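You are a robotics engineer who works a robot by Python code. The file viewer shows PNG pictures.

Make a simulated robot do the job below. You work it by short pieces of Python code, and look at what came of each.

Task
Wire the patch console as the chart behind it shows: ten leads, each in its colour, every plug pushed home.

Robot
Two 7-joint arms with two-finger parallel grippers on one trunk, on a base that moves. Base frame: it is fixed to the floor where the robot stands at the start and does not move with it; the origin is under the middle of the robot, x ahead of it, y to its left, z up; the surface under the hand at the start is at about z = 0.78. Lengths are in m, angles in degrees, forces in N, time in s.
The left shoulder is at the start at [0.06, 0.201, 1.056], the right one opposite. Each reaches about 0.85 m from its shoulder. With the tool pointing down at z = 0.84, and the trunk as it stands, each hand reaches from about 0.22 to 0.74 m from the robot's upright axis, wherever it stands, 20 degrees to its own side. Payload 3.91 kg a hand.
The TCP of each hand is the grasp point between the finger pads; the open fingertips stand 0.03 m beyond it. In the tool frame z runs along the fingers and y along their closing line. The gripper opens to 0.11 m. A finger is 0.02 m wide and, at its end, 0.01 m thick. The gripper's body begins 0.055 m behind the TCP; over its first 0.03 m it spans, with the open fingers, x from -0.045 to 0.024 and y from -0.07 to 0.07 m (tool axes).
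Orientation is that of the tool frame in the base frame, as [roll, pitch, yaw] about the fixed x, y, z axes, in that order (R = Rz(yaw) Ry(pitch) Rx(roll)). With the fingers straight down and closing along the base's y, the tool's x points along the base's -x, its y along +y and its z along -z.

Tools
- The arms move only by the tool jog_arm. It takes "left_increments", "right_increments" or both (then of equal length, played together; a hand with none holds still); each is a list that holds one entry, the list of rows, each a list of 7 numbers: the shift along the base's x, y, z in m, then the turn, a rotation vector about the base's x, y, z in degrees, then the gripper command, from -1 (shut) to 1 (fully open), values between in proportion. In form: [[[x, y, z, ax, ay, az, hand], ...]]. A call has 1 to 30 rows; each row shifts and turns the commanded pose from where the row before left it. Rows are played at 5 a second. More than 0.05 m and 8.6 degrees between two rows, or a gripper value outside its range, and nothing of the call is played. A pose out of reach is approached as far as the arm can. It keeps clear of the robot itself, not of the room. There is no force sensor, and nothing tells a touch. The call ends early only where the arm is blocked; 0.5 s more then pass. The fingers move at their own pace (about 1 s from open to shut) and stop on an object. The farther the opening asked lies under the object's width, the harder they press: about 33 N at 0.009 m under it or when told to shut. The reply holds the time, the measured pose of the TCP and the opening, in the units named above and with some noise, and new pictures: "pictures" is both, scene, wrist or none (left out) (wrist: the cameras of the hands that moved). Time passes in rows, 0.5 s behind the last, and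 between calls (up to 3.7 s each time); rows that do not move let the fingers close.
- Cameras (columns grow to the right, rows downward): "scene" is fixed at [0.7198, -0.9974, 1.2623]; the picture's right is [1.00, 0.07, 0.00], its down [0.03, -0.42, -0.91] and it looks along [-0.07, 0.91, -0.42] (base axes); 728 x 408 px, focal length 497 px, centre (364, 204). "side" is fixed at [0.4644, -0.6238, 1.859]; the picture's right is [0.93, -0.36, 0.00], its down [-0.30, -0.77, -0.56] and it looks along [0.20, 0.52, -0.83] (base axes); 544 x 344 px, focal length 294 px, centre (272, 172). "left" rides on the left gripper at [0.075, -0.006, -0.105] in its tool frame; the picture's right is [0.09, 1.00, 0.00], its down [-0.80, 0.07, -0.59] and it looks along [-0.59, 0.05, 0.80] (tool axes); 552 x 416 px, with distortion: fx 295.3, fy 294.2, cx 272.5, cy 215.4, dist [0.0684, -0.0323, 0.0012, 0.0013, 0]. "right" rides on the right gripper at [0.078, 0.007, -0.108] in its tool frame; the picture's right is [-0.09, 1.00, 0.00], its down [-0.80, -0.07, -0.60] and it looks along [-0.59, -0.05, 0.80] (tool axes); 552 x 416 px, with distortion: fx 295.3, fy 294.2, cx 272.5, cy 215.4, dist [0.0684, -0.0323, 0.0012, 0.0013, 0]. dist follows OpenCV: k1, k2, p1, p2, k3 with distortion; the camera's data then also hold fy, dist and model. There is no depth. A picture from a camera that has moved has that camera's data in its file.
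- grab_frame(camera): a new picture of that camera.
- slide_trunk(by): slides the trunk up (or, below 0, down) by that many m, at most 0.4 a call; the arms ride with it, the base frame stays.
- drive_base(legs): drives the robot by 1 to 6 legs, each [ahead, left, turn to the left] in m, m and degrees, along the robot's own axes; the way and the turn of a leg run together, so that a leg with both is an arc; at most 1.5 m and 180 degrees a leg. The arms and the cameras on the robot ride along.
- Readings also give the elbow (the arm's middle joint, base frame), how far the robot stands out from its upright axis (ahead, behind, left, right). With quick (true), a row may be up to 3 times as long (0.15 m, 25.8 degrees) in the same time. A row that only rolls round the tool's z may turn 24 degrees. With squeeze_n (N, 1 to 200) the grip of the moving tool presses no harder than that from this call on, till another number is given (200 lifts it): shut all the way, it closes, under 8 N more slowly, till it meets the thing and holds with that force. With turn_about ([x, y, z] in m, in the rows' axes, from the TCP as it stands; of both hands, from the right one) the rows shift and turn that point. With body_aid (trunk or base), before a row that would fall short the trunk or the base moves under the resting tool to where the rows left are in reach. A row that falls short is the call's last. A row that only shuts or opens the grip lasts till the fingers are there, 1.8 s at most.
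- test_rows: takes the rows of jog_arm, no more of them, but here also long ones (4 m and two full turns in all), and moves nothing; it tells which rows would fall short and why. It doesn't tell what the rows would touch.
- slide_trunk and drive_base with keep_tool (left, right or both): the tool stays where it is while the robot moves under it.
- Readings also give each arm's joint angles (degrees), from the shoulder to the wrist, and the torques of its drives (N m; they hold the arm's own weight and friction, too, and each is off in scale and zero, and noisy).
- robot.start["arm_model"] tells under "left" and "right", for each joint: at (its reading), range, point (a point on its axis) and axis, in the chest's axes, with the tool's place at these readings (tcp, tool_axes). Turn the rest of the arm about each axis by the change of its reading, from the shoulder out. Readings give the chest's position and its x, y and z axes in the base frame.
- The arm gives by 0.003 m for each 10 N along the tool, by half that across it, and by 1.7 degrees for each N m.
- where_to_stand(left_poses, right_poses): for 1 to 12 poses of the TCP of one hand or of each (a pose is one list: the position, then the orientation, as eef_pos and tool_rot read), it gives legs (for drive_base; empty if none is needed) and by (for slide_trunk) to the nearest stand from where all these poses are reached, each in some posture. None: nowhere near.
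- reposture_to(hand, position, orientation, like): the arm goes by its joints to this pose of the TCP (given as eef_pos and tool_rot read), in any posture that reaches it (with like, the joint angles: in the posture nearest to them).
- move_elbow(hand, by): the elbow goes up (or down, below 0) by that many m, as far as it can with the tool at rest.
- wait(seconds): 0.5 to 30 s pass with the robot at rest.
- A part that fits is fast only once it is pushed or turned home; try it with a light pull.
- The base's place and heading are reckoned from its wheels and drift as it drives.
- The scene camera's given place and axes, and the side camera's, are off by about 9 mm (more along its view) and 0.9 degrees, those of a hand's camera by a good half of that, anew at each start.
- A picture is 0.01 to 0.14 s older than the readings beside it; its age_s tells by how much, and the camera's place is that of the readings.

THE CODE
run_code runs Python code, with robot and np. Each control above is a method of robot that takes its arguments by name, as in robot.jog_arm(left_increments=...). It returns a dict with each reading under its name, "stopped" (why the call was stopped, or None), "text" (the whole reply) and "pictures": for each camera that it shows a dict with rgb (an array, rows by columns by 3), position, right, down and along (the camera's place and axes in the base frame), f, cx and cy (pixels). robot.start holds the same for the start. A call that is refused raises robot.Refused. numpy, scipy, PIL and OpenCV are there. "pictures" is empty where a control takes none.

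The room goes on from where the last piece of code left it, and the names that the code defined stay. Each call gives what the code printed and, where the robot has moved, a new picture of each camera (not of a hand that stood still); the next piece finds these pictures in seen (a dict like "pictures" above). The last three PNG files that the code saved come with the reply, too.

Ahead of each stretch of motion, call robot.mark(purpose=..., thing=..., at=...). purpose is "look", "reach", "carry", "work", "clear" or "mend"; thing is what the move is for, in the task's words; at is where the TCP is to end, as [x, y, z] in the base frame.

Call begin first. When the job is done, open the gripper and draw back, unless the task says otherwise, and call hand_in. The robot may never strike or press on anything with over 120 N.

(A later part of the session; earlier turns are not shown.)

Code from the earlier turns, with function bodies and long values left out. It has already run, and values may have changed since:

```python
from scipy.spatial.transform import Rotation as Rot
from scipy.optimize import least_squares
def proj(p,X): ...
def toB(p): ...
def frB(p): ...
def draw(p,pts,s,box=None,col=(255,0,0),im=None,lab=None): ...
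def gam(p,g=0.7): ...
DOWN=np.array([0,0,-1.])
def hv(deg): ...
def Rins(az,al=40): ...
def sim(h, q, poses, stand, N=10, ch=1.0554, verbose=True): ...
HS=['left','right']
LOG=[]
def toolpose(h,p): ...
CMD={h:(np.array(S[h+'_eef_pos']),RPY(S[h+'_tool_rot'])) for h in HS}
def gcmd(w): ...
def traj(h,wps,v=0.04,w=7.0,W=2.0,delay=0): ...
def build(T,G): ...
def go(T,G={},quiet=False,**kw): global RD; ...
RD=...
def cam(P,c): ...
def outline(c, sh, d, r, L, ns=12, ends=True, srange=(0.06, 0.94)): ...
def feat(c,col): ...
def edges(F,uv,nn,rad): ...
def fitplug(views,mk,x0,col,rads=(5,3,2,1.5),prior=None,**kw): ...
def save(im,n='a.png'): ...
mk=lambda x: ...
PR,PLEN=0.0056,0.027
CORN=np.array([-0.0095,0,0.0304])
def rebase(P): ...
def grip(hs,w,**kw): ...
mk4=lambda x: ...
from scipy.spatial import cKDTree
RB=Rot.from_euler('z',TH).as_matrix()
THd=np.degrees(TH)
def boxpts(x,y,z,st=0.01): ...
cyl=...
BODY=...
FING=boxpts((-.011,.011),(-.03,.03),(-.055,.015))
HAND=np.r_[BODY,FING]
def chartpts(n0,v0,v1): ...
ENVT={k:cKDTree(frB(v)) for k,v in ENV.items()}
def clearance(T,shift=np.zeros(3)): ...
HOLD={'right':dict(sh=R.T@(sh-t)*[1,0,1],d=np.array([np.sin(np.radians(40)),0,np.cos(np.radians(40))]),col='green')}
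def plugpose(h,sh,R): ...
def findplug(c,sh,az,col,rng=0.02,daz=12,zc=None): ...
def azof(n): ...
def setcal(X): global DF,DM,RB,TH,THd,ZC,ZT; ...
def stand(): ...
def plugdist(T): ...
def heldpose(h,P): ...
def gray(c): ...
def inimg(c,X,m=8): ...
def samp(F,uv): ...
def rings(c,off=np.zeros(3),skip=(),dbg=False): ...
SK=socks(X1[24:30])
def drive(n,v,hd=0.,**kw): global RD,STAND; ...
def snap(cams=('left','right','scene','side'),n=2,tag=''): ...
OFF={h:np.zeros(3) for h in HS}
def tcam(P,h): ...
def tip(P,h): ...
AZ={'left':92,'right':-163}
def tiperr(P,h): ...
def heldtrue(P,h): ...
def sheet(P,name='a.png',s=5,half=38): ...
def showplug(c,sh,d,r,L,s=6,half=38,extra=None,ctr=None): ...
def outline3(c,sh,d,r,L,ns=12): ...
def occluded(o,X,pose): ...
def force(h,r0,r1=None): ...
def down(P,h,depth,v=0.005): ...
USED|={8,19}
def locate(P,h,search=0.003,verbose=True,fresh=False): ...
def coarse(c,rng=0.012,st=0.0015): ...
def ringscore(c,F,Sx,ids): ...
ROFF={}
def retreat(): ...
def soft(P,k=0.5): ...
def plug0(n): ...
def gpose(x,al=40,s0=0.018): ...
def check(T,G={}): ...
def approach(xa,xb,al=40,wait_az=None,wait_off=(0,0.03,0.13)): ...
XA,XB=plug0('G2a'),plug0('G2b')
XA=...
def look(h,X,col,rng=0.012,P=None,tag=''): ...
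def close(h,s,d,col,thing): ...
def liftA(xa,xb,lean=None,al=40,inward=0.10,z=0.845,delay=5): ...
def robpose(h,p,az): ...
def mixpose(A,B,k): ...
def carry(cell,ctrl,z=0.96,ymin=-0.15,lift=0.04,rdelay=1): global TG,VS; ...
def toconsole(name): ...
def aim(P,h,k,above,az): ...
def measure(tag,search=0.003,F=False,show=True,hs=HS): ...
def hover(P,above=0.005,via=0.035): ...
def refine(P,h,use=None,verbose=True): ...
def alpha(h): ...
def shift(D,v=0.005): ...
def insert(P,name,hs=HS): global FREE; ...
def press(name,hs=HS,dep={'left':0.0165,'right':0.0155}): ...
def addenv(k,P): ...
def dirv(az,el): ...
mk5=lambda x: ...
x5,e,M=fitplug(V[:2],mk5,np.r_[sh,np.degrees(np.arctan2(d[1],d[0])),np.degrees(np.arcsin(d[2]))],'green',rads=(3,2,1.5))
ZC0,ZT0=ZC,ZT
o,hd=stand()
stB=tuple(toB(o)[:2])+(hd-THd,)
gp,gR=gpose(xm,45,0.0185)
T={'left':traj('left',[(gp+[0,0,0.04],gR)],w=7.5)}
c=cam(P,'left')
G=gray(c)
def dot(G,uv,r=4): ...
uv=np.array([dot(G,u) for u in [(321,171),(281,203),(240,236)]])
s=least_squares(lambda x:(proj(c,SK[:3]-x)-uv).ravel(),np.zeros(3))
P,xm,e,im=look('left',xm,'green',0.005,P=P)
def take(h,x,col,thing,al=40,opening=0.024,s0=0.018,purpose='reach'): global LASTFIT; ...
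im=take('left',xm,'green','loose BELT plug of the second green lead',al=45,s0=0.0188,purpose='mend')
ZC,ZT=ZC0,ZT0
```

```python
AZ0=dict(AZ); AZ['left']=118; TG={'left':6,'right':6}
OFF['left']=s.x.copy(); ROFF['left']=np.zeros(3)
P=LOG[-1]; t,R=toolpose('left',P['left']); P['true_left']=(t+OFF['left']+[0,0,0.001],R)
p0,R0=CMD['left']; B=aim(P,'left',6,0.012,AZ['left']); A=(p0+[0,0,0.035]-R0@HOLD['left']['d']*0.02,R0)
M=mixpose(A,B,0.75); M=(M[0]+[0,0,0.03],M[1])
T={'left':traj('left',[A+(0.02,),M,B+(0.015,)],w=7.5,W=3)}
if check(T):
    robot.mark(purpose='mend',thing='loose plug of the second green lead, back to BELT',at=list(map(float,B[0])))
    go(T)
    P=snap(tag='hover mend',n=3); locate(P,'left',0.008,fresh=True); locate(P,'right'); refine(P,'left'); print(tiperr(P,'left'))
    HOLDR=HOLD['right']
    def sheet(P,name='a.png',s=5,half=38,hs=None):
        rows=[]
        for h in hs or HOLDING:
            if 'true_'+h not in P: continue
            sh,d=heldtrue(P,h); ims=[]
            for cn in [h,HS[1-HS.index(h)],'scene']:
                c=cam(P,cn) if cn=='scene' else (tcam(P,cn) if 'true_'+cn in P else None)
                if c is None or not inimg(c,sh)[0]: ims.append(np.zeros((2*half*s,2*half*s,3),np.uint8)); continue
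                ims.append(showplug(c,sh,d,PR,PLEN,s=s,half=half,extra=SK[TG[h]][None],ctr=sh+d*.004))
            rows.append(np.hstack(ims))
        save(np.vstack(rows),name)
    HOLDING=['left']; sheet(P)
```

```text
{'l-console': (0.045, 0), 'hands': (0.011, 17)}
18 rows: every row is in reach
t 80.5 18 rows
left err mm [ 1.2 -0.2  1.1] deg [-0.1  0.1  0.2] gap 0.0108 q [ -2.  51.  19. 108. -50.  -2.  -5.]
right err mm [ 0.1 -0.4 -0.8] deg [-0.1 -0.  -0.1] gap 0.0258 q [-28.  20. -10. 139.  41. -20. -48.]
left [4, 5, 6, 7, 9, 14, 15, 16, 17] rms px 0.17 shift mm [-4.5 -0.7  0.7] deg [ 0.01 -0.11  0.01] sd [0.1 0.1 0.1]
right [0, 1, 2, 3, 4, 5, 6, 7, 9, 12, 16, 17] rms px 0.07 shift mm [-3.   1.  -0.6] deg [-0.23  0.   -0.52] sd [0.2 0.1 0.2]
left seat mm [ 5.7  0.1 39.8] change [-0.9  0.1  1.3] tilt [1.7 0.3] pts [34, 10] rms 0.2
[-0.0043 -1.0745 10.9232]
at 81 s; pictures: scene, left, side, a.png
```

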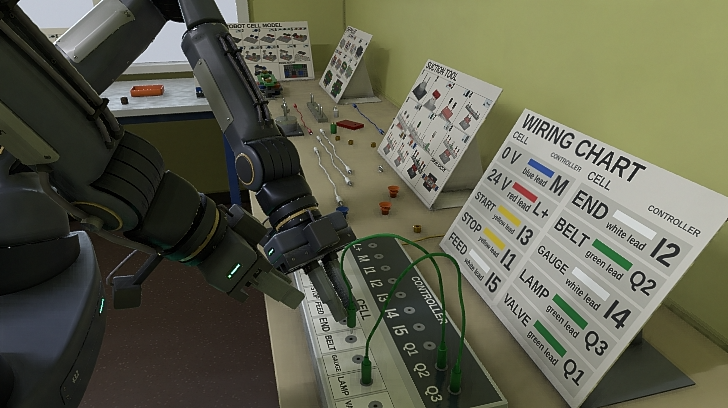

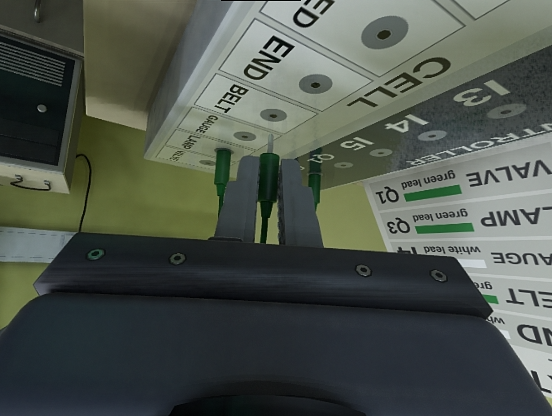

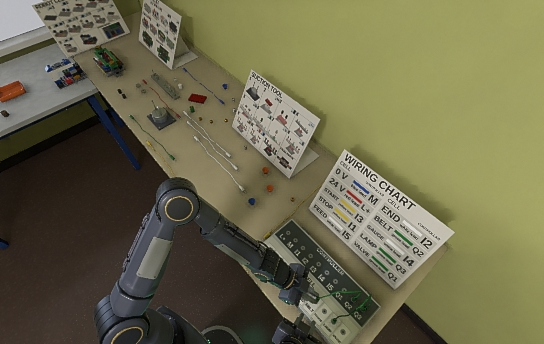

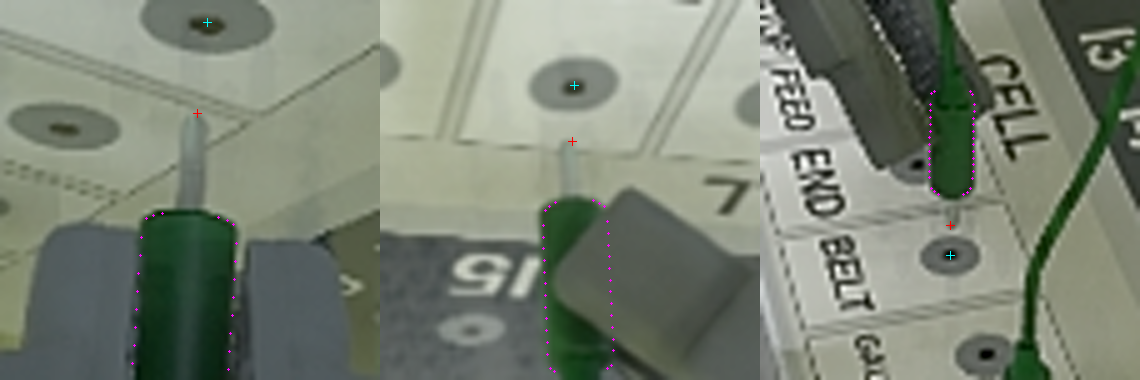

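```python
def clearance(T,shift=np.zeros(3)):
    N=max(len(t) for t in T.values()); out={}
    for i in range(N):
        W={}
        for h in HS:
            p,R=(T[h][min(i,len(T[h])-1)] if h in T else CMD[h]); W[h]=HAND@R.T+p
            if h in T:
                for k,tr in ENVT.items():
                    pts=W[h][:len(BODY)] if k in('bench','console') else W[h]
                    d=tr.query(pts+shift,distance_upper_bound=0.1)[0].min()
                    if d<out.get(h[0]+'-'+k,(0.05,))[0]: out[h[0]+'-'+k]=(round(float(d),3),i)
        d=cKDTree(W['left']).query(W['right'])[0].min()
        if d<out.get('hands',(9,))[0]: out['hands']=(round(float(d),3),i)
    print(out); return min(v[0] for v in out.values())
def check(T,G={},need=0.018):
    m=clearance(T); rows,N=build(T,G)
    if N>30:
        T={h:(t+[t[-1]]*(N+2))[:2*int(np.ceil(N/2))+1:2] for h,t in T.items()}; rows,_=build(T,{})
    r=robot.test_rows(**{h+'_increments':[rows[h]] for h in rows}); print(N,'rows:',r['text']); return 'every row is in reach' in r['text'] and m>=need
FREE=P['rd']; h='left'
e=tip(P,h)-SK[6]; p,R=CMD[h]
T={h:traj(h,[(p-[e[0],e[1],e[2]-0.003],R,0.004),(p-[e[0],e[1],e[2]+0.006],R,0.004)],W=1),'right':traj('right',[(CMD['right'][0]+frB([-0.008,-0.03,0]),CMD['right'][1],0.012)])}
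if check(T,need=0.009):
    clearance({'left':[(T['left'][-1][0]-[0,0,.01],R)],'right':[T['right'][-1]]})
    robot.mark(purpose='mend',thing='push the loose plug home in BELT',at=list(map(float,T[h][-1][0]-[0,0,0.008])))
    go(T,quiet=True); USED.add(6)
    P=measure('entered mend',F=True,show=False,hs=['left'])
    if tiperr(P,h)[2]<-3 and np.hypot(*tiperr(P,h)[:2])<1.6:
        z_free=tiperr(P,h)[2]
        shift({h:-0.0165}); P=measure('home mend',F=True,hs=['left'])
```

```text
{'hands': (0.011, 0), 'l-console': (0.038, 6)}
6 rows: every row is in reach
{'l-console': (0.028, 0), 'hands': (0.052, 0)}
left [4, 5, 9, 14, 15, 16, 17] rms px 0.26 shift mm [-3.2 -0.7  0.6] deg [ 0.06 -0.05  0.15] sd [0.2 0.1 0.1]
right [0, 1, 2, 3, 4, 5, 7, 9, 15, 16, 17] rms px 0.06 shift mm [-3.   2.5 -0.5] deg [-0.24  0.03 -0.52] sd [0.3 0.2 0.2]
left seat mm [ 5.8  0.  39.6] change [ 0.1 -0.  -0.2] tilt [-0.   0.2] pts [34, 15] rms 0.12
    left tip err [ 0.2  0.2 -6.1] tilt deg [-1.   1.6] ('F', array([-0.1, -0.2, -2. ]))
left [4, 5, 14, 15, 16, 17] rms px 0.08 shift mm [-3.3 -0.5  1.6] deg [ 0.04 -0.07  0.03] sd [0.2 0.1 0.1]
right [0, 1, 3, 4, 7, 9, 15, 16, 17] rms px 0.07 shift mm [-3.1  0.8 -0.9] deg [-0.19 -0.02 -0.49] sd [0.3 0.2 0.3]
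left seat mm [ 6.   0.  39.1] change [ 0.2 -0.  -0.5] tilt [ 0.7 -0. ] pts [34, 14] rms 0.19
    left tip err [  0.4   0.1 -13.6] tilt deg [-0.6  1.2] ('F', array([  0.9,   2.2, -15.2]))
at 83 s; pictures: scene, right, left, side, a.png
```

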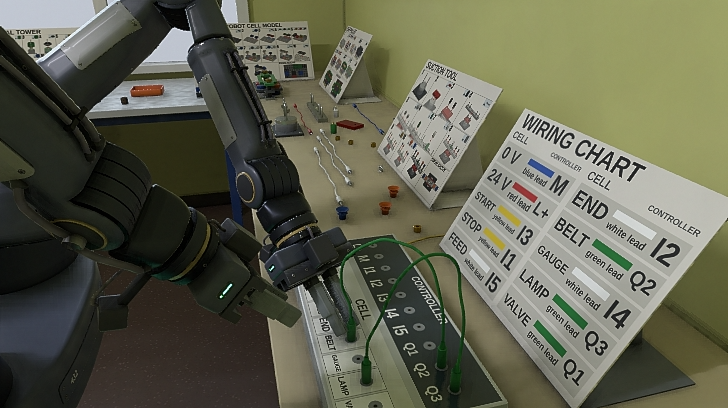

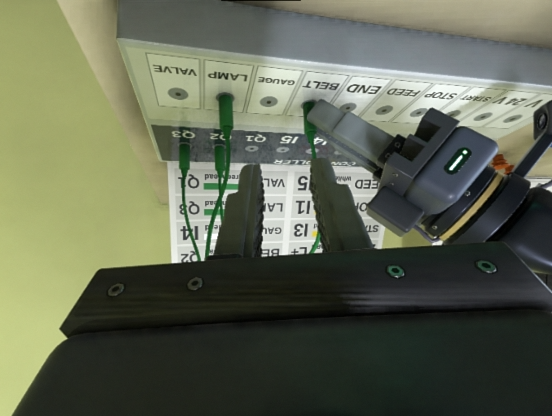

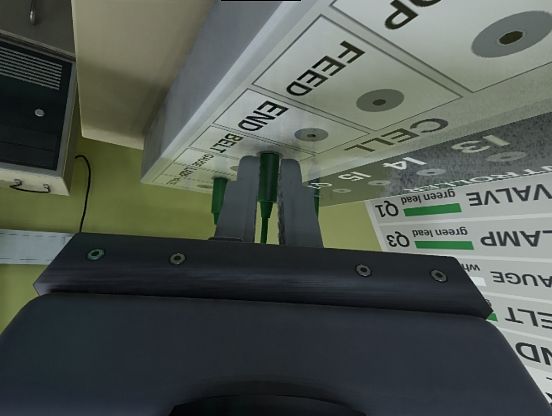

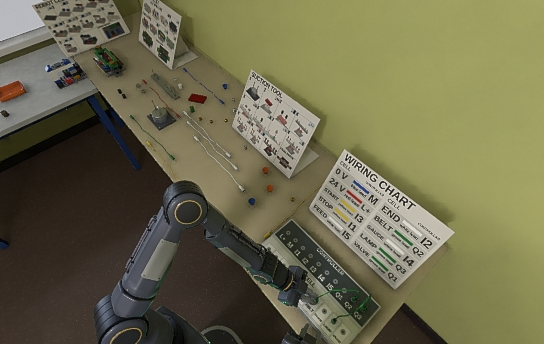

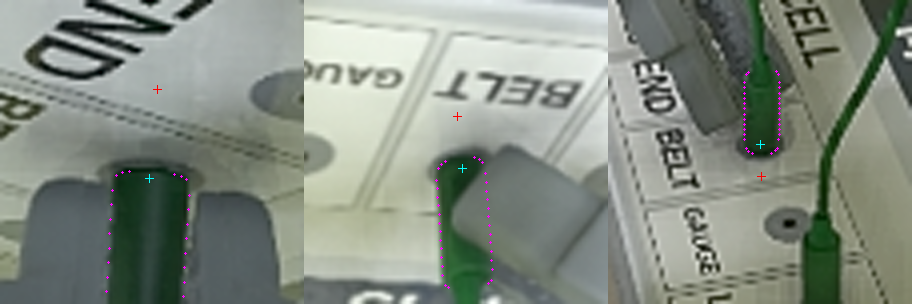

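```python
robot.mark(purpose='work',thing='light pull on the BELT plug',at=list(map(float,CMD['left'][0]+[0,0,0.011])))
shift({'left':0.0113}); P=measure('pull mend',F=True,show=False,hs=['left'])
def seated(P,k,col,views):
    # height of a plug's shoulder over its socket, from the outline
    x,e,M=fitplug(views,lambda x:(SK[k]+[0,0,x[0]],DOWN,PR,PLEN),[0.0003],col,rads=(3,2,1.5)); return round(x[0]*1e3,1)
if tiperr(P,'left')[2]<-13:
    robot.mark(purpose='clear',thing='let go of the BELT plug',at=list(map(float,CMD['left'][0]+hv(AZ['left']+THd)*0.10+[0,0,0.085])))
    shift({'left':-0.0025}); print('F',force('left',FREE))
    grip('left',0.022,quiet=True)
    P=snap(tag='opened mend',n=2)
    for h in HS: locate(P,h)
    print(seated(P,6,'green',[tcam(P,'left')]),seated(P,6,'green',[cam(P,'scene')]),[seated(P,k,'green',[cam(P,'scene')]) for k in (8,18,19)])
    save([showplug(c,SK[6],DOWN,PR,PLEN,s=5) for c in (tcam(P,'left'),tcam(P,'right'),cam(P,'scene'))])
```

```text
left [3, 4, 5, 14, 15, 16, 17] rms px 0.11 shift mm [-3.7 -0.3  0.2] deg [ 0.15 -0.14  0.06] sd [0.1 0.  0.1]
right [0, 1, 2, 3, 4, 7, 9, 15, 16, 17] rms px 0.04 shift mm [-2.7  2.9 -0.8] deg [-0.22 -0.02 -0.5 ] sd [0.3 0.2 0.2]
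left seat mm [ 5.9  0.1 39.4] change [-0.   0.   0.3] tilt [0.1 0. ] pts [34, 14] rms 0.17
    left tip err [ -0.1   0.7 -13.5] tilt deg [-1.6  2.4] ('F', array([-1.2,  1.2,  4. ]))
F [ 0.6 -1.1  1.8]
left [3, 4, 5, 14, 15, 16, 17] rms px 0.12 shift mm [-3.7 -0.4  0.2] deg [ 0.21 -0.13  0.08] sd [0.1 0.  0.1]
right [0, 1, 2, 3, 4, 7, 9, 15, 16, 17] rms px 0.07 shift mm [-2.7  2.9 -0.7] deg [-0.22 -0.   -0.5 ] sd [0.3 0.2 0.2]
0.4 0.1 [np.float64(0.1), np.float64(1.2), np.float64(0.4)]
at 86 s; pictures: scene, left, side, a.png
```

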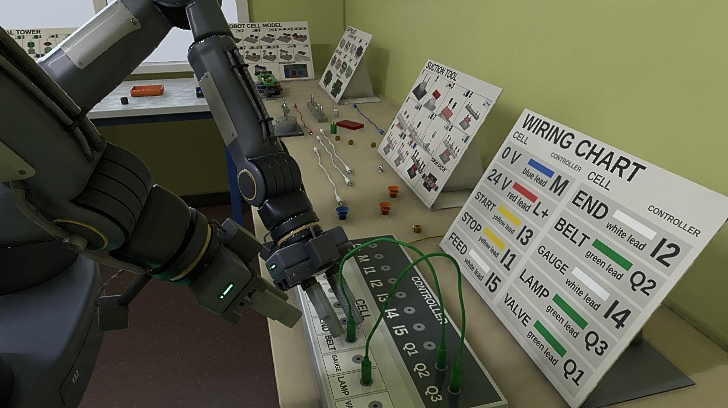

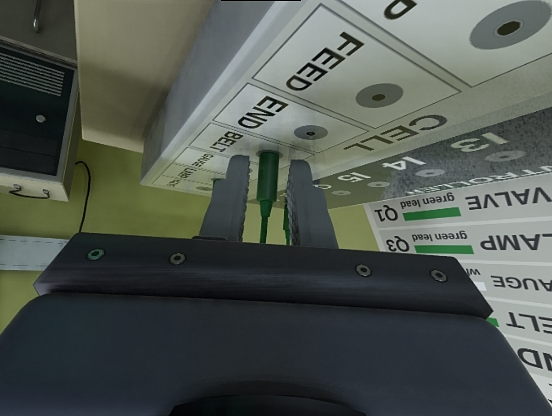

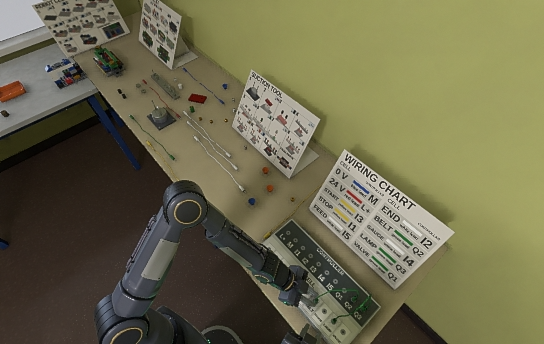

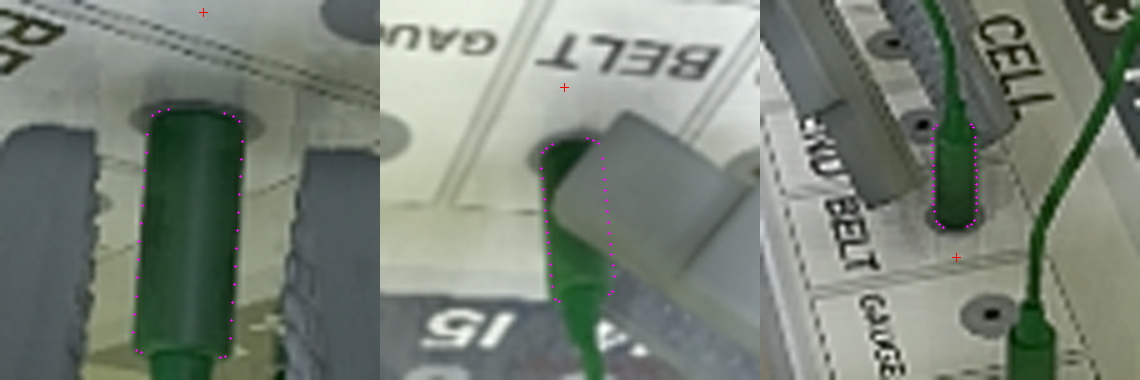

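```python
def back(hs=HS):
    T={}
    for h in hs:
        p,R=CMD[h]; u=hv(AZ[h]+THd)
        T[h]=traj(h,[(p+u*0.05+[0,0,0.012],R,0.02),(p+u*(0.115 if h=='left' else 0.075)+[0,0,0.08],R,0.035)])
    go(T,{h:[gcmd(.022)]*3+[gcmd(.026)] for h in hs})
back(['left']); AZ=dict(AZ0); HOLDING=HS
P=snap(tag='done G2 mend',n=4); soft(P)
for h in HS: locate(P,h,0.005)
for k in (6,8,18,19): print(k,[seated(P,k,'green',[c]) for c in (tcam(P,'left'),tcam(P,'right'),cam(P,'scene'))])
save([showplug(c,SK[k],DOWN,PR,PLEN,s=7,half=26) for c in (tcam(P,'left'),cam(P,'scene')) for k in (18,19)])
```

```text
t 88.5 8 rows
left err mm [ 0.7 -2.   0.3] deg [ 0.  -0.   0.1] gap 0.0257 q [ 34.  40.  49. 123. -59.  11.  -8.]
right err mm [ 1.8  0.9 -2.3] deg [-0.1 -0.   0. ] gap 0.0258 q [-20.  17.  -9. 141.  32. -18. -46.]
left [2, 3, 4, 5, 7, 9, 12, 13, 14, 15, 16, 17] rms px 0.09 shift mm [-4.5 -0.8  1.2] deg [ 0.06 -0.07  0.04] sd [0.2 0.1 0.2]
right [0, 1, 2, 3, 4, 5, 7, 9, 11, 12, 13, 14, 15, 16, 17] rms px 0.06 shift mm [-2.6  2.  -1. ] deg [-0.27  0.02 -0.5 ] sd [0.3 0.1 0.2]
6 [np.float64(0.4), np.float64(0.7), np.float64(-0.6)]
8 [np.float64(1.2), np.float64(0.8), np.float64(-0.5)]
18 [np.float64(-0.1), np.float64(1.3), np.float64(1.5)]
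19 [np.float64(1.0), np.float64(0.7), np.float64(0.3)]
at 89 s; pictures: scene, left, side, a.png
```

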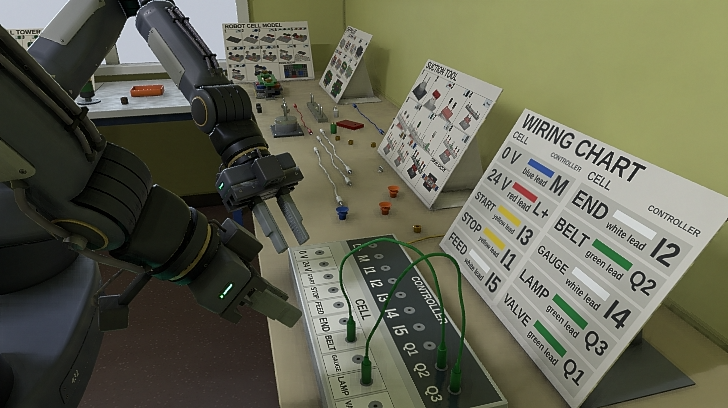

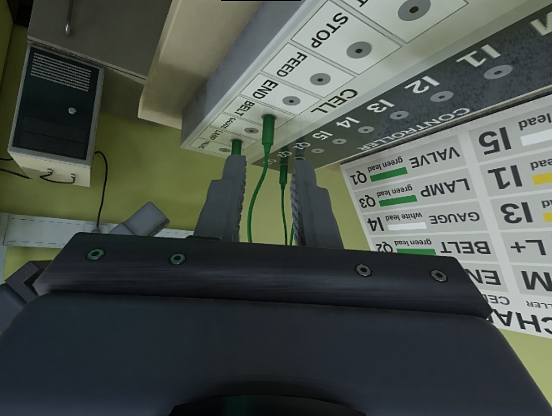

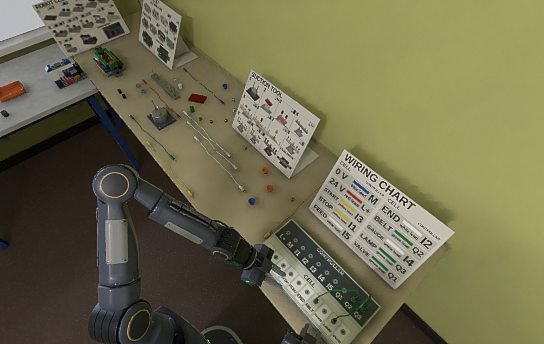

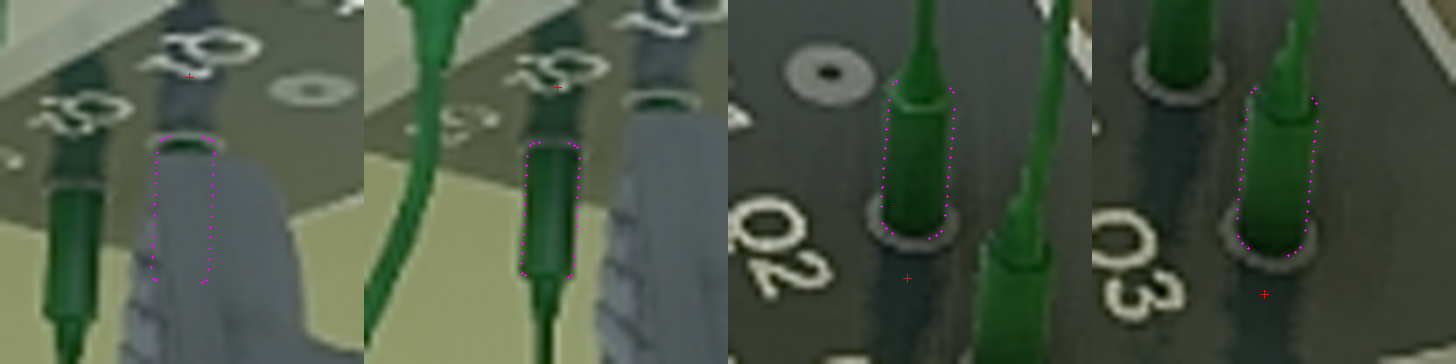

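```python
def goto_lead(L,name,n,v,hd=0.):
    global XA,XB
    XA,XB=plug0(L+'a'),plug0(L+'b')
    robot.mark(purpose='reach',thing=name,at=list(map(float,gpose(XA)[0])))
    drive(n,v,hd)
    P=snap(tag='at '+L,n=2); soft(P,0.8); return P
XA,XB=plug0('G3a'),plug0('G3b')
sv=dict(CMD); CMD['left']=(CMD['left'][0]+[0,0,1],CMD['left'][1]); clearance({'right':[gpose(XA)]}); CMD.update(sv); clearance({'left':[gpose(XB)]})
P=goto_lead('G3','third green lead',-0.05,0.32)
T=approach(XA,XB); check(T)
```

```text
{'r-bench': (0.036, 0), 'hands': (1.169, 0)}
{'l-bench': (0.036, 0), 'l-toolbase': (0.006, 0), 'hands': (0.996, 0)}
leg [-0.007  0.928 -0.434] t 93.5 stopped None at [-0.0499  0.3387  0.    ] 0.63
left err mm [ 1.2 -4.   0.6] deg [0.  0.1 0. ] gap 0.0257 q [ 34.  40.  49. 123. -59.  11.  -8.]
right err mm [ 2.8 -4.  -1.2] deg [-0.1  0.   0.1] gap 0.0258 q [-20.  17.  -9. 141.  32. -18. -46.]
{'hands': (0.086, 20)}
20 rows: every row is in reach
at 94 s; pictures: scene, right, left, side
```

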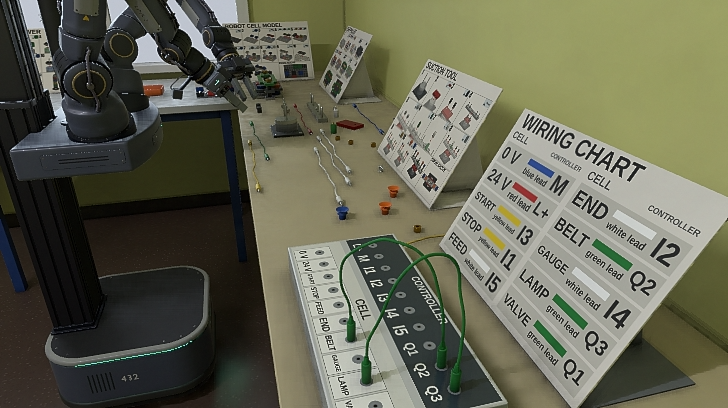

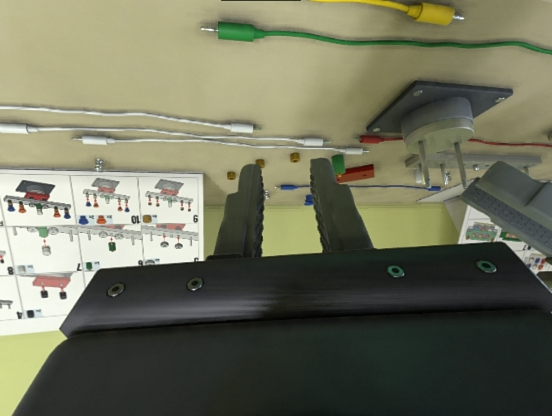

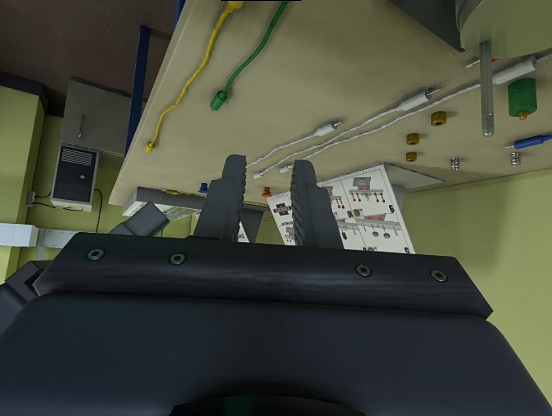

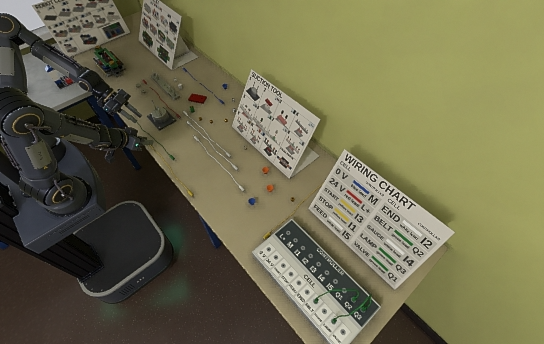

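```python
BODY=np.r_[boxpts((-.024,.024),(-.060,.060),(-.11,-.055)),boxpts((-.047,-.024),(-.022,.022),(-.11,-.068)),boxpts((.075,.103),(-.025,.025),(-.135,-.1)),boxpts((.04,.075),(-.012,.012),(-.125,-.115)),cyl]
HAND=np.r_[BODY,FING]
addenv('toolbase',np.r_[np.array([[.5078+r*np.cos(a),.4564+r*np.sin(a),z] for a in np.linspace(0,6.28,40) for r,z in[(.041,.79),(.041,.80),(.041,.81),(.041,.82),(.03,.82),(.02,.82),(.01,.82)]]),boxpts((.503,.512),(.426,.435),(.82,.88),.005),boxpts((.503,.512),(.478,.487),(.82,.88),.005)])
def prelook(P,h,col,X,rng=0.014):
    global XA,XB
    x,e=findplug(cam(P,h),X,X[2],col,rng,6); d=x[:2]-X[:2]; print('prelook',h,(toB(np.r_[d,0])[:2]*1e3).round(1),round(x[2]-X[2],1),round(e,2))
    if e<0.25: XA[:2]+=d; XB[:2]+=d
prelook(P,'right','green',XA.copy())
T=approach(XA,XB)
if check(T):
    robot.mark(purpose='reach',thing='right plug of the third green lead',at=list(map(float,gpose(XA)[0])))
    go(T,{h:gcmd(0.026) for h in HS})
    P,xa,e,im1=look('right',XA,'green',tag='pre G3a'); soft(P)
    _,xb,e2,im2=look('left',XB,'green',P=P)
    save([im1,im2])
```

```text
prelook right [4.  5.5] 0.9 0.05
{'hands': (0.086, 20)}
20 rows: every row is in reach
t 97.8 20 rows
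left err mm [-1.8 -0.5  2.9] deg [-0.2 -0.3  0. ] gap 0.0257 q [ 39.  39.  55. 104. -56.  69. -48.]
right err mm [ 2.5  1.1 -1.9] deg [-0.2  0.   0.1] gap 0.0258 q [-66.  93. -66.  87.  11.  60. -74.]
right plug [  0.3359   0.3159 -67.0232   0.0056   0.0268] rms 0.06 moved mm [-1.2  0.2]
left plug [  0.1781   0.6836 113.4178   0.0056   0.0259] rms 0.09 moved mm [-5.3  5.8]
at 98 s; pictures: scene, right, left, side, a.png
```

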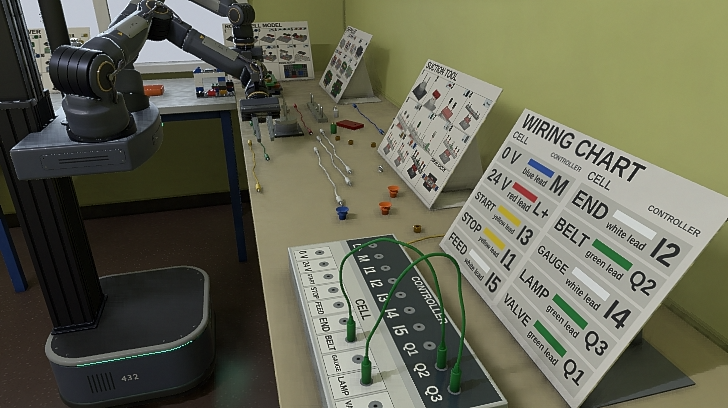

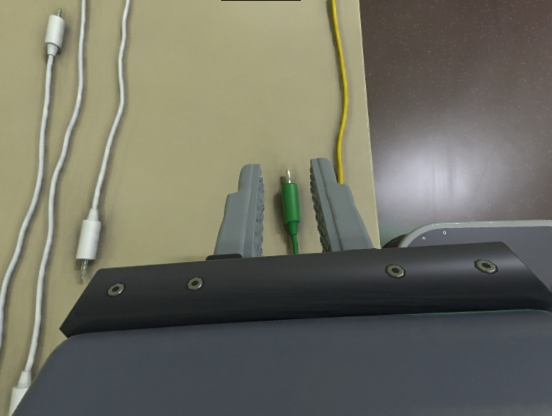

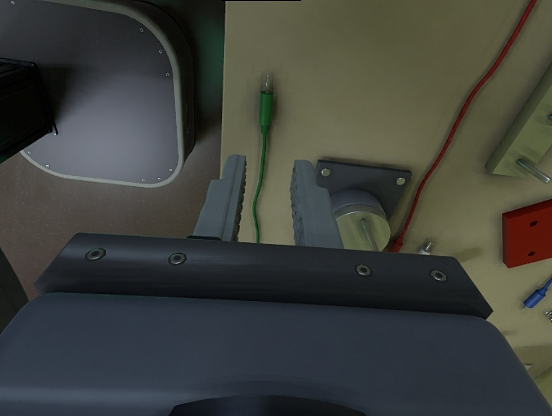

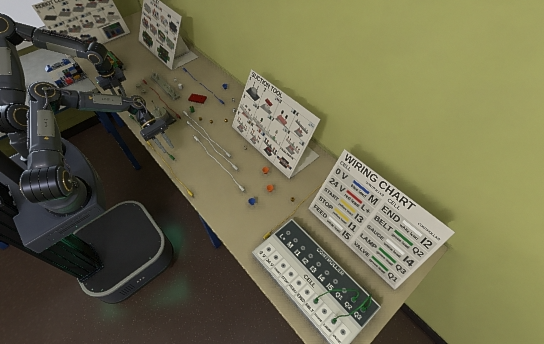

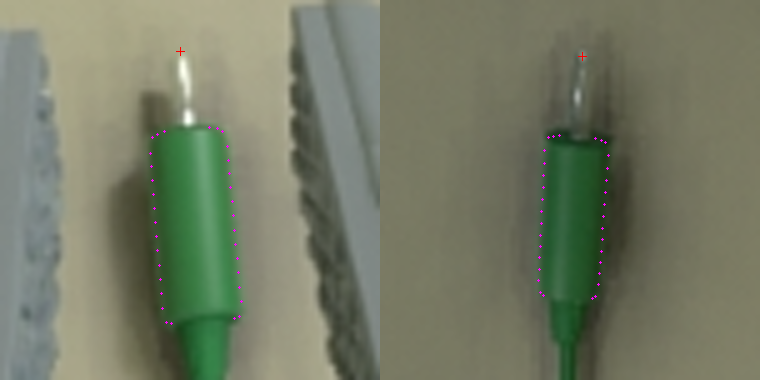

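```python
print(toB(RD['right_elbow']),toB(RD['left_elbow']))
def liftA(xa,xb,lean=None,al=40,inward=0.09,z=0.845,delay=5,pre=0.05):
    p0,R0=CMD['right']; a=np.r_[xa[:2],z]; u=np.r_[xb[:2]-xa[:2],0]; u/=np.linalg.norm(u)
    Tr=traj('right',[(p0+[0,0,0.025],R0,0.02),plugpose('right',a+u*inward,Rins(xa[2]-12 if lean is None else lean,alpha('right')))],w=7.5)
    bp,bR=gpose(xb,al)
    Tl=traj('left',[(bp+[0,0,pre],bR)],v=0.025,w=6,delay=delay)
    return {'right':Tr,'left':Tl}
im1=take('right',xa,'green','right plug of the third green lead')
T=liftA(xa,xb,al=45,inward=0.095)
if check(T):
    robot.mark(purpose='reach',thing='left plug of the third green lead',at=list(map(float,gpose(xb)[0])))
    go(T)
    P,xb,e,im2=look('left',xb,'green',0.02,tag='pre G3b'); soft(P); save([im1,im2]); clearance({'left':[gpose(xb,45,0.0188)]})
```

```text
[0.1494 0.4307 1.1472] [0.1706 0.7569 1.2569]
right before closing: ahead of corner 16.9, above corner 4.7, side -0.3 mm, daz -0.3, size 5.6 x 27.4, rms 0.09
gap 0.0106
right seat mm [ 5.5  0.1 40.2] change [ 0.5  0.1 -0.2] tilt [ 0.2 -0.2] pts [34] rms 0.16
{'r-bench': (0.036, 0), 'hands': (0.093, 15), 'l-toolbase': (0.042, 15)}
16 rows: every row is in reach
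t 104.2 16 rows
left err mm [ 0.4 -0.3  2.1] deg [-0.1 -0.1 -0.2] gap 0.0257 q [  6.  60.  30.  99. -80.  94. -17.]
right err mm [ 2.7  1.8 -1.8] deg [ 0.1 -0.2  0. ] gap 0.0106 q [ -13.   43.  -20.  108.   58.   40. -132.]
left plug [  0.1754   0.6909 115.5582   0.0057   0.027 ] rms 0.06 moved mm [-0.1  7.8]
{'l-bench': (0.045, 0), 'l-toolbase': (0.03, 0), 'hands': (0.094, 0)}
at 104 s; pictures: scene, right, left, side, a.png
```

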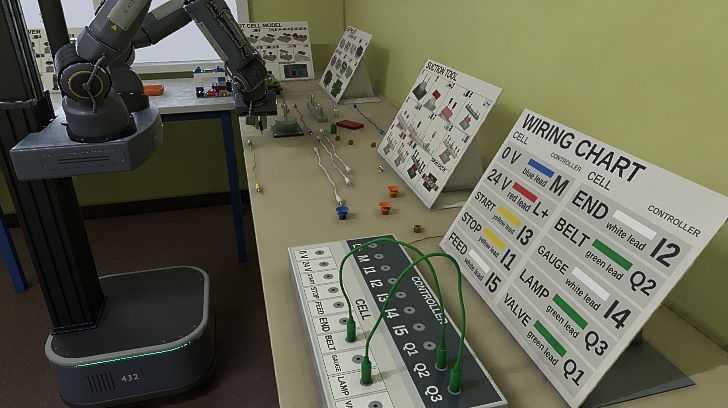

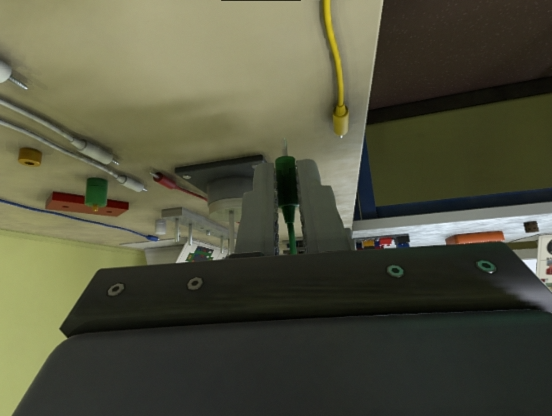

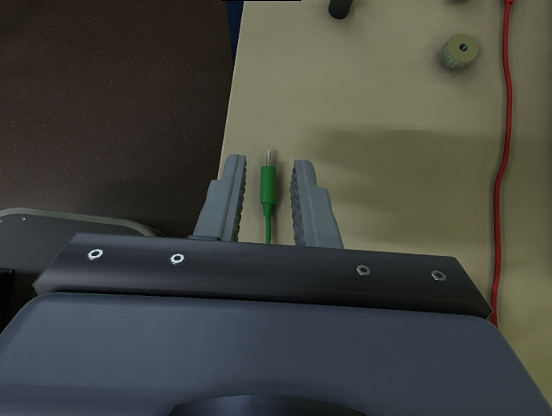

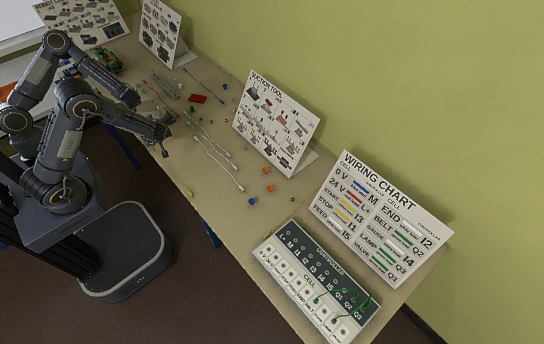

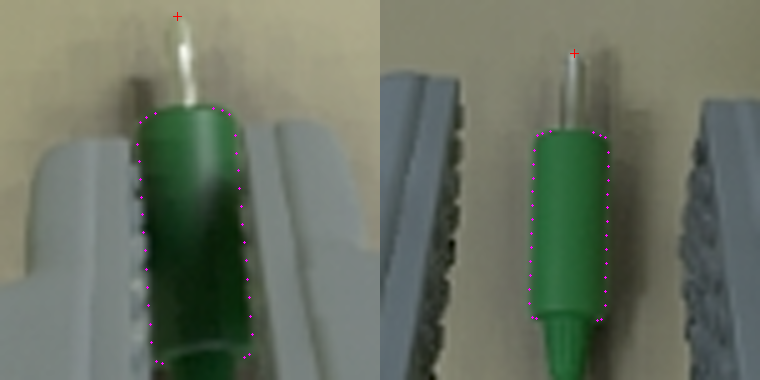

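```python
im=take('left',xb,'green','left plug of the third green lead',al=45,s0=0.019)
def arch(i,j,n=25):
    a,b=SK[i]+[0,0,.037],SK[j]+[0,0,.037]; t=np.linspace(0,1,n)[:,None]; H=np.array([0,0,0.185])
    return (1-t)**3*a+3*t*(1-t)**2*(a+H)+3*t*t*(1-t)*(b+H)+t**3*b
def arches(pairs,name='b.png',P=None):
    P=P or snap(('scene','side'),n=4,tag='arches'); pts=np.concatenate([arch(i,j) for i,j in pairs])
    a=draw(gam(P['scene']),proj(cam(P,'scene'),pts),3,(280,120,500,408)); b=draw(gam(P['side']),proj(cam(P,'side'),pts),7,(250,215,390,338))
    save(np.hstack([a[:861],b]),name); return P
Pa=arches([(8,19),(6,18)])
```

```text
left before closing: ahead of corner 19.1, above corner 7.1, side 1.9 mm, daz 0.0, size 5.6 x 26.6, rms 0.08
gap 0.0106
left seat mm [ 9.2 -0.1 39.3] change [ 0.1 -0.1  0.4] tilt [0.  0.3] pts [34] rms 0.19
at 107 s; pictures: scene, left, side, b.png
```

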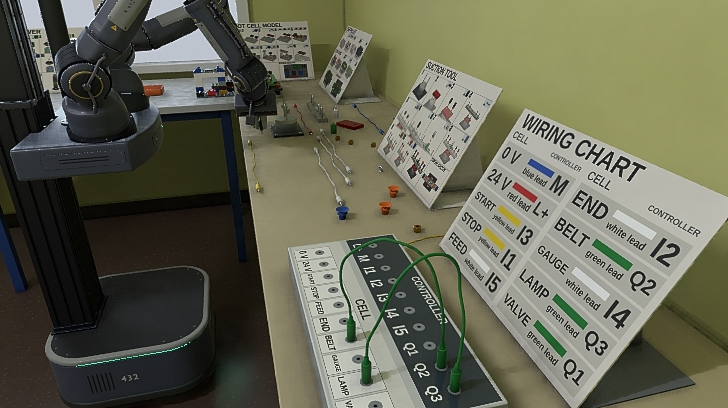

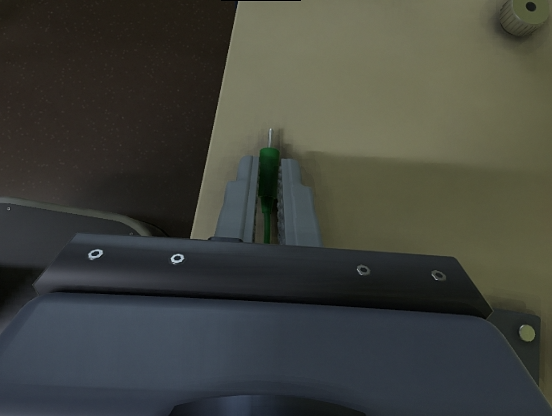

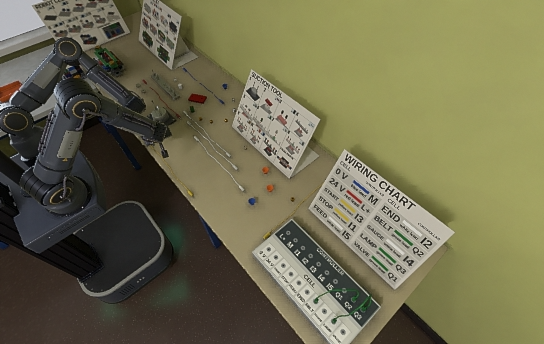

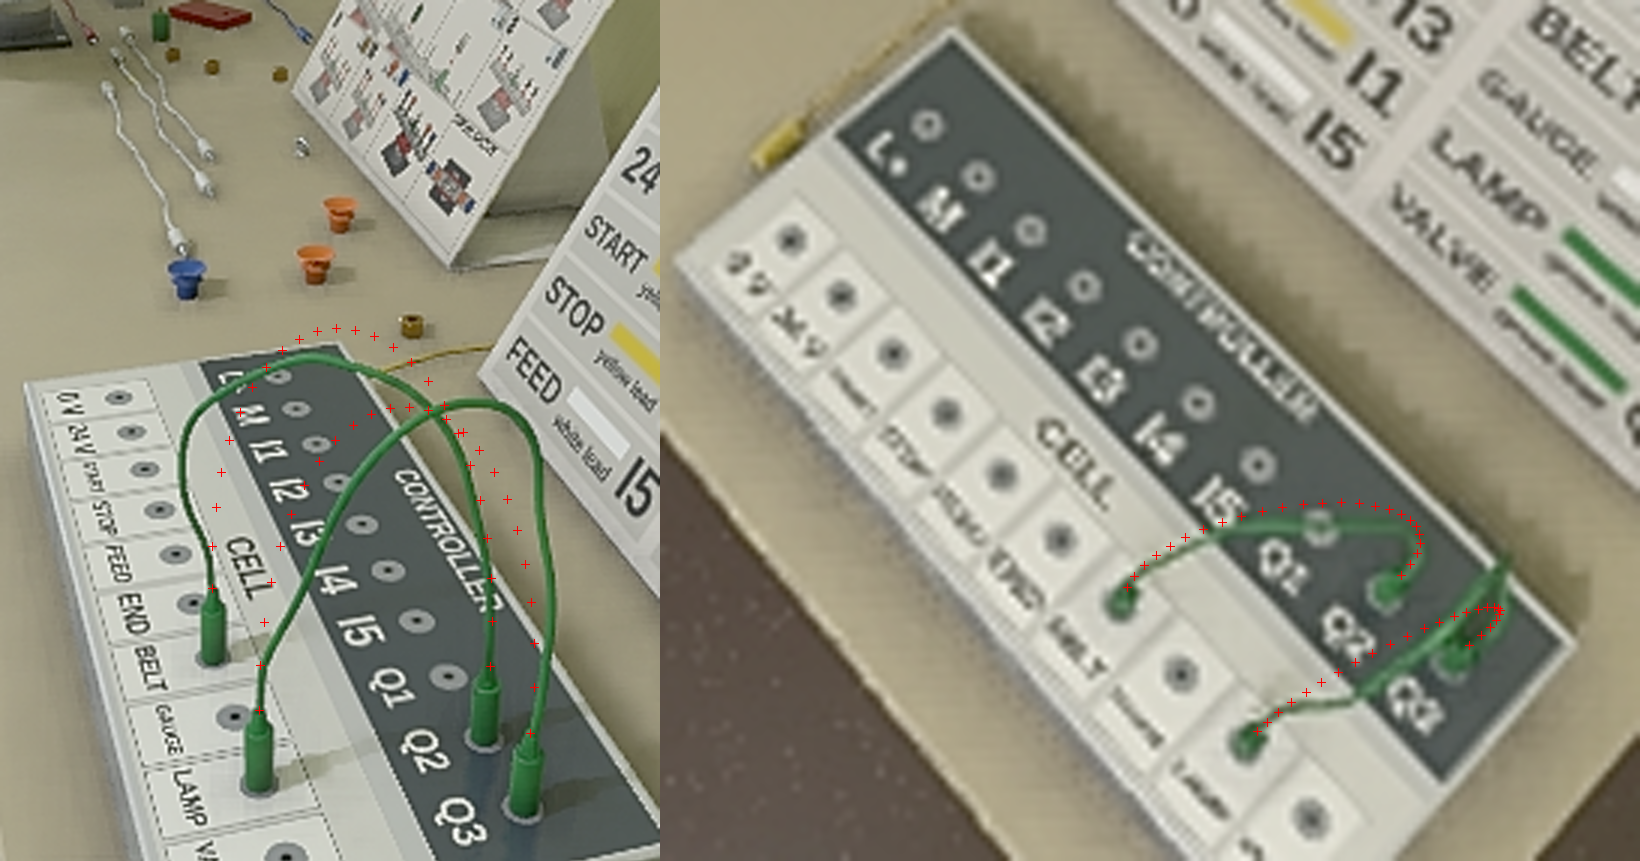

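```python
NAME='third green lead (VALVE to Q1)'
T=carry(9,7,z=1.04,ymin=-0.17); ok=check(T); plugdist(T); print(VS)
if ok:
    robot.mark(purpose='carry',thing=NAME,at=list(map(float,T['left'][-1][0])))
    go(T); P=toconsole(NAME)
```

```text
{'l-bench': (0.045, 0), 'l-toolbase': (0.026, 4), 'hands': (0.093, 2)}
18 rows: every row is in reach
cable span [0.29 0.28 0.28 0.28 0.28 0.27 0.26 0.25 0.24 0.24 0.23 0.23 0.22 0.2  0.19 0.17 0.16 0.15 0.15]
-0.6182183979191733
t 110.6 18 rows
left err mm [ 2.  -0.9 -0.1] deg [0.2 0.1 0.1] gap 0.0106 q [ 13.  65.  71.  61. -42.  69. -49.]
right err mm [ 1.9  2.  -1.3] deg [ 0.1 -0.2  0.1] gap 0.0106 q [-82.  18. -81. 119.  24.  21. -36.]
leg [ 0.005 -0.957 -0.634] t 115.8 stopped None at [-0.0436 -0.643   0.    ] 0.23
left err mm [ 6.4  6.9 -1.4] deg [0.3 0.2 0.6] gap 0.0106 q [ 13.  66.  71.  61. -42.  69. -49.]
right err mm [ 5.8  9.  -2.1] deg [-0.  -0.   0.8] gap 0.0106 q [-82.  18. -81. 119.  24.  21. -36.]
left no sockets
right [10, 11, 12, 13, 14, 15, 16] rms px 0.03 shift mm [-5.3 -5.1 -1.5] deg [-0.19  0.08 -0.63] sd [1.7 0.6 1.6]
left seat mm [ 9.4 -0.2 38.4] change [ 0.3 -0.2 -0.5] tilt [0.2 0.1] pts [34, 6] rms 0.2
left tip [  5.6  19.  198.5]
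right seat mm [ 4.4  0.  41.6] change [-0.6  0.   1.3] tilt [ 0.3 -0.1] pts [26, 34] rms 0.31
right tip [-11.6  -8.4 196.5]
at 116 s; pictures: scene, right, left, side
```

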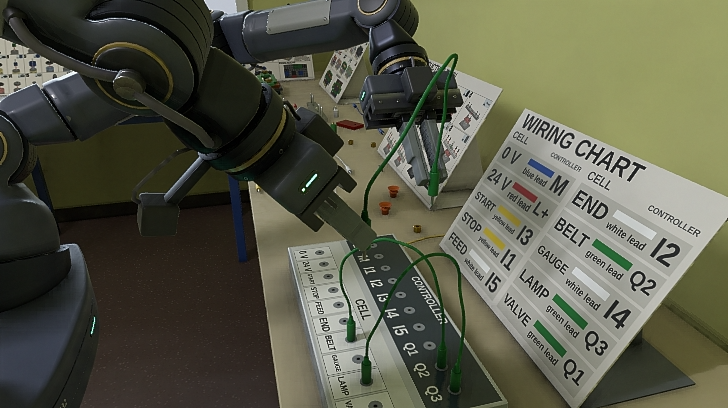

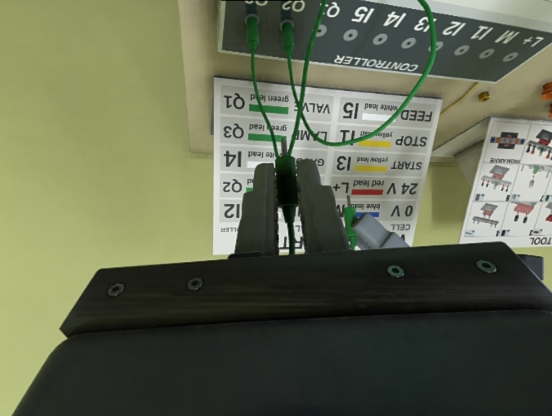

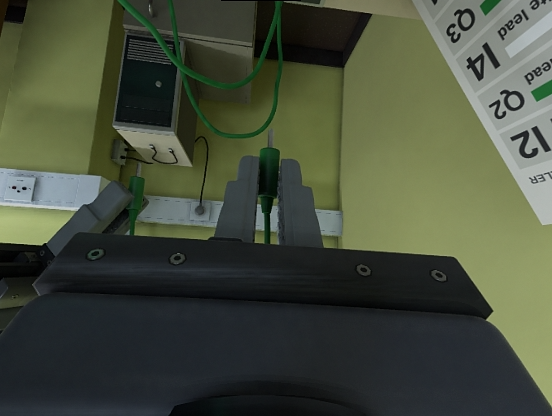

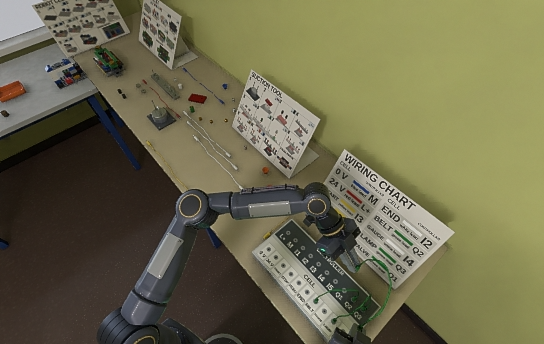

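```python
def Dal(al): return np.array([np.sin(np.radians(al)),0,np.cos(np.radians(al))])
def reseat(h,sh):
    H=HOLD[h]; H['sh']=np.array(sh)*1e-3; H['sh0']=H['sh'].copy(); H['d']=Dal(alpha(h)); H['d0']=H['d'].copy()
reseat('right',(5.5,0,40.2)); reseat('left',(8.7,0,40.0))
def borrow(P,h):
    g=HS[1-HS.index(h)]; tg,Rg=toolpose(g,P[g]); t,R=toolpose(h,P[h]); yaw=ROFF[g][2]-np.radians({'right':-0.42,'left':0.42}[g])
    ROFF[h]=np.array([0,0,yaw]); OFF[h]=OFF[g]*[1,1,0]+np.cross([0,0,yaw],t-tg)+[0,0,0.001]
    P['true_'+h]=(t+OFF[h],Rot.from_rotvec(ROFF[h]).as_matrix()@R)
borrow(P,'left')
def hover(P,above=0.005,via=0.035,side={}):
    T={}
    for h in HS:
        A=aim(P,h,TG[h],via,AZ[h]); B=aim(P,h,TG[h],above,AZ[h]); w=[]
        if h in side:
            s=frB(side[h]); z=tiperr(P,h)[2]*1e-3
            if z>0.16: C=aim(P,h,TG[h],z-0.025,AZ[h]); w.append((C[0]+s,C[1],0.03))
            C=aim(P,h,TG[h],0.06,AZ[h]); w.append((C[0]+s,C[1],0.03)); A=aim(P,h,TG[h],above+0.012,AZ[h])
        T[h]=traj(h,w+[A+(0.025,),B+(0.01,)])
    return T
T=hover(P,0.009,side={'left':(0.003,0.03,0),'right':(-0.025,0,0)})
if check(T):
    robot.mark(purpose='carry',thing=NAME,at=list(map(float,T['left'][-1][0])))
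    go(T)
    P=snap(tag='hover G3',n=3)
    for h in HS: locate(P,h,0.008,fresh=True)
    for h in HS: refine(P,h); print(tiperr(P,h).round(1),np.degrees(toB(heldtrue(P,h)[1])[:2]).round(1))
    sheet(P,s=4)
```

```text
{'hands': (0.093, 10)}
11 rows: every row is in reach
t 118.4 11 rows
left err mm [1.5 1.2 0.3] deg [0.2 0.1 0.3] gap 0.0106 q [ 19.  81.  63.  68. -49.  52. -56.]
right err mm [2.4 1.2 0.2] deg [-0.1 -0.1 -0.1] gap 0.0106 q [ -2.  35.  -0. 127.  15. -20. -39.]
left [7, 9, 16, 17] rms px 0.03 shift mm [-10.3  -8.    2. ] deg [ 0.14 -0.06 -0.22] sd [0.2 0.2 0.2]
right [4, 5, 7, 9, 14, 15, 16, 17] rms px 0.18 shift mm [-6.6 -5.  -0.3] deg [-0.22  0.09 -0.71] sd [0.3 0.2 0.2]
left seat mm [ 8.5 -0.2 40.1] change [-0.2 -0.2  0.1] tilt [ 0.2 -0.2] pts [34, 0] rms 0.17
[-5.  -2.4  9.9] [0.  0.6]
right seat mm [ 5.8  0.1 39.7] change [ 0.3  0.1 -0.5] tilt [ 0.9 -0.2] pts [25, 34] rms 0.13
[-2.5 -0.7 12.2] [-0.8 -0.2]
at 118 s; pictures: scene, right, left, side, a.png
```

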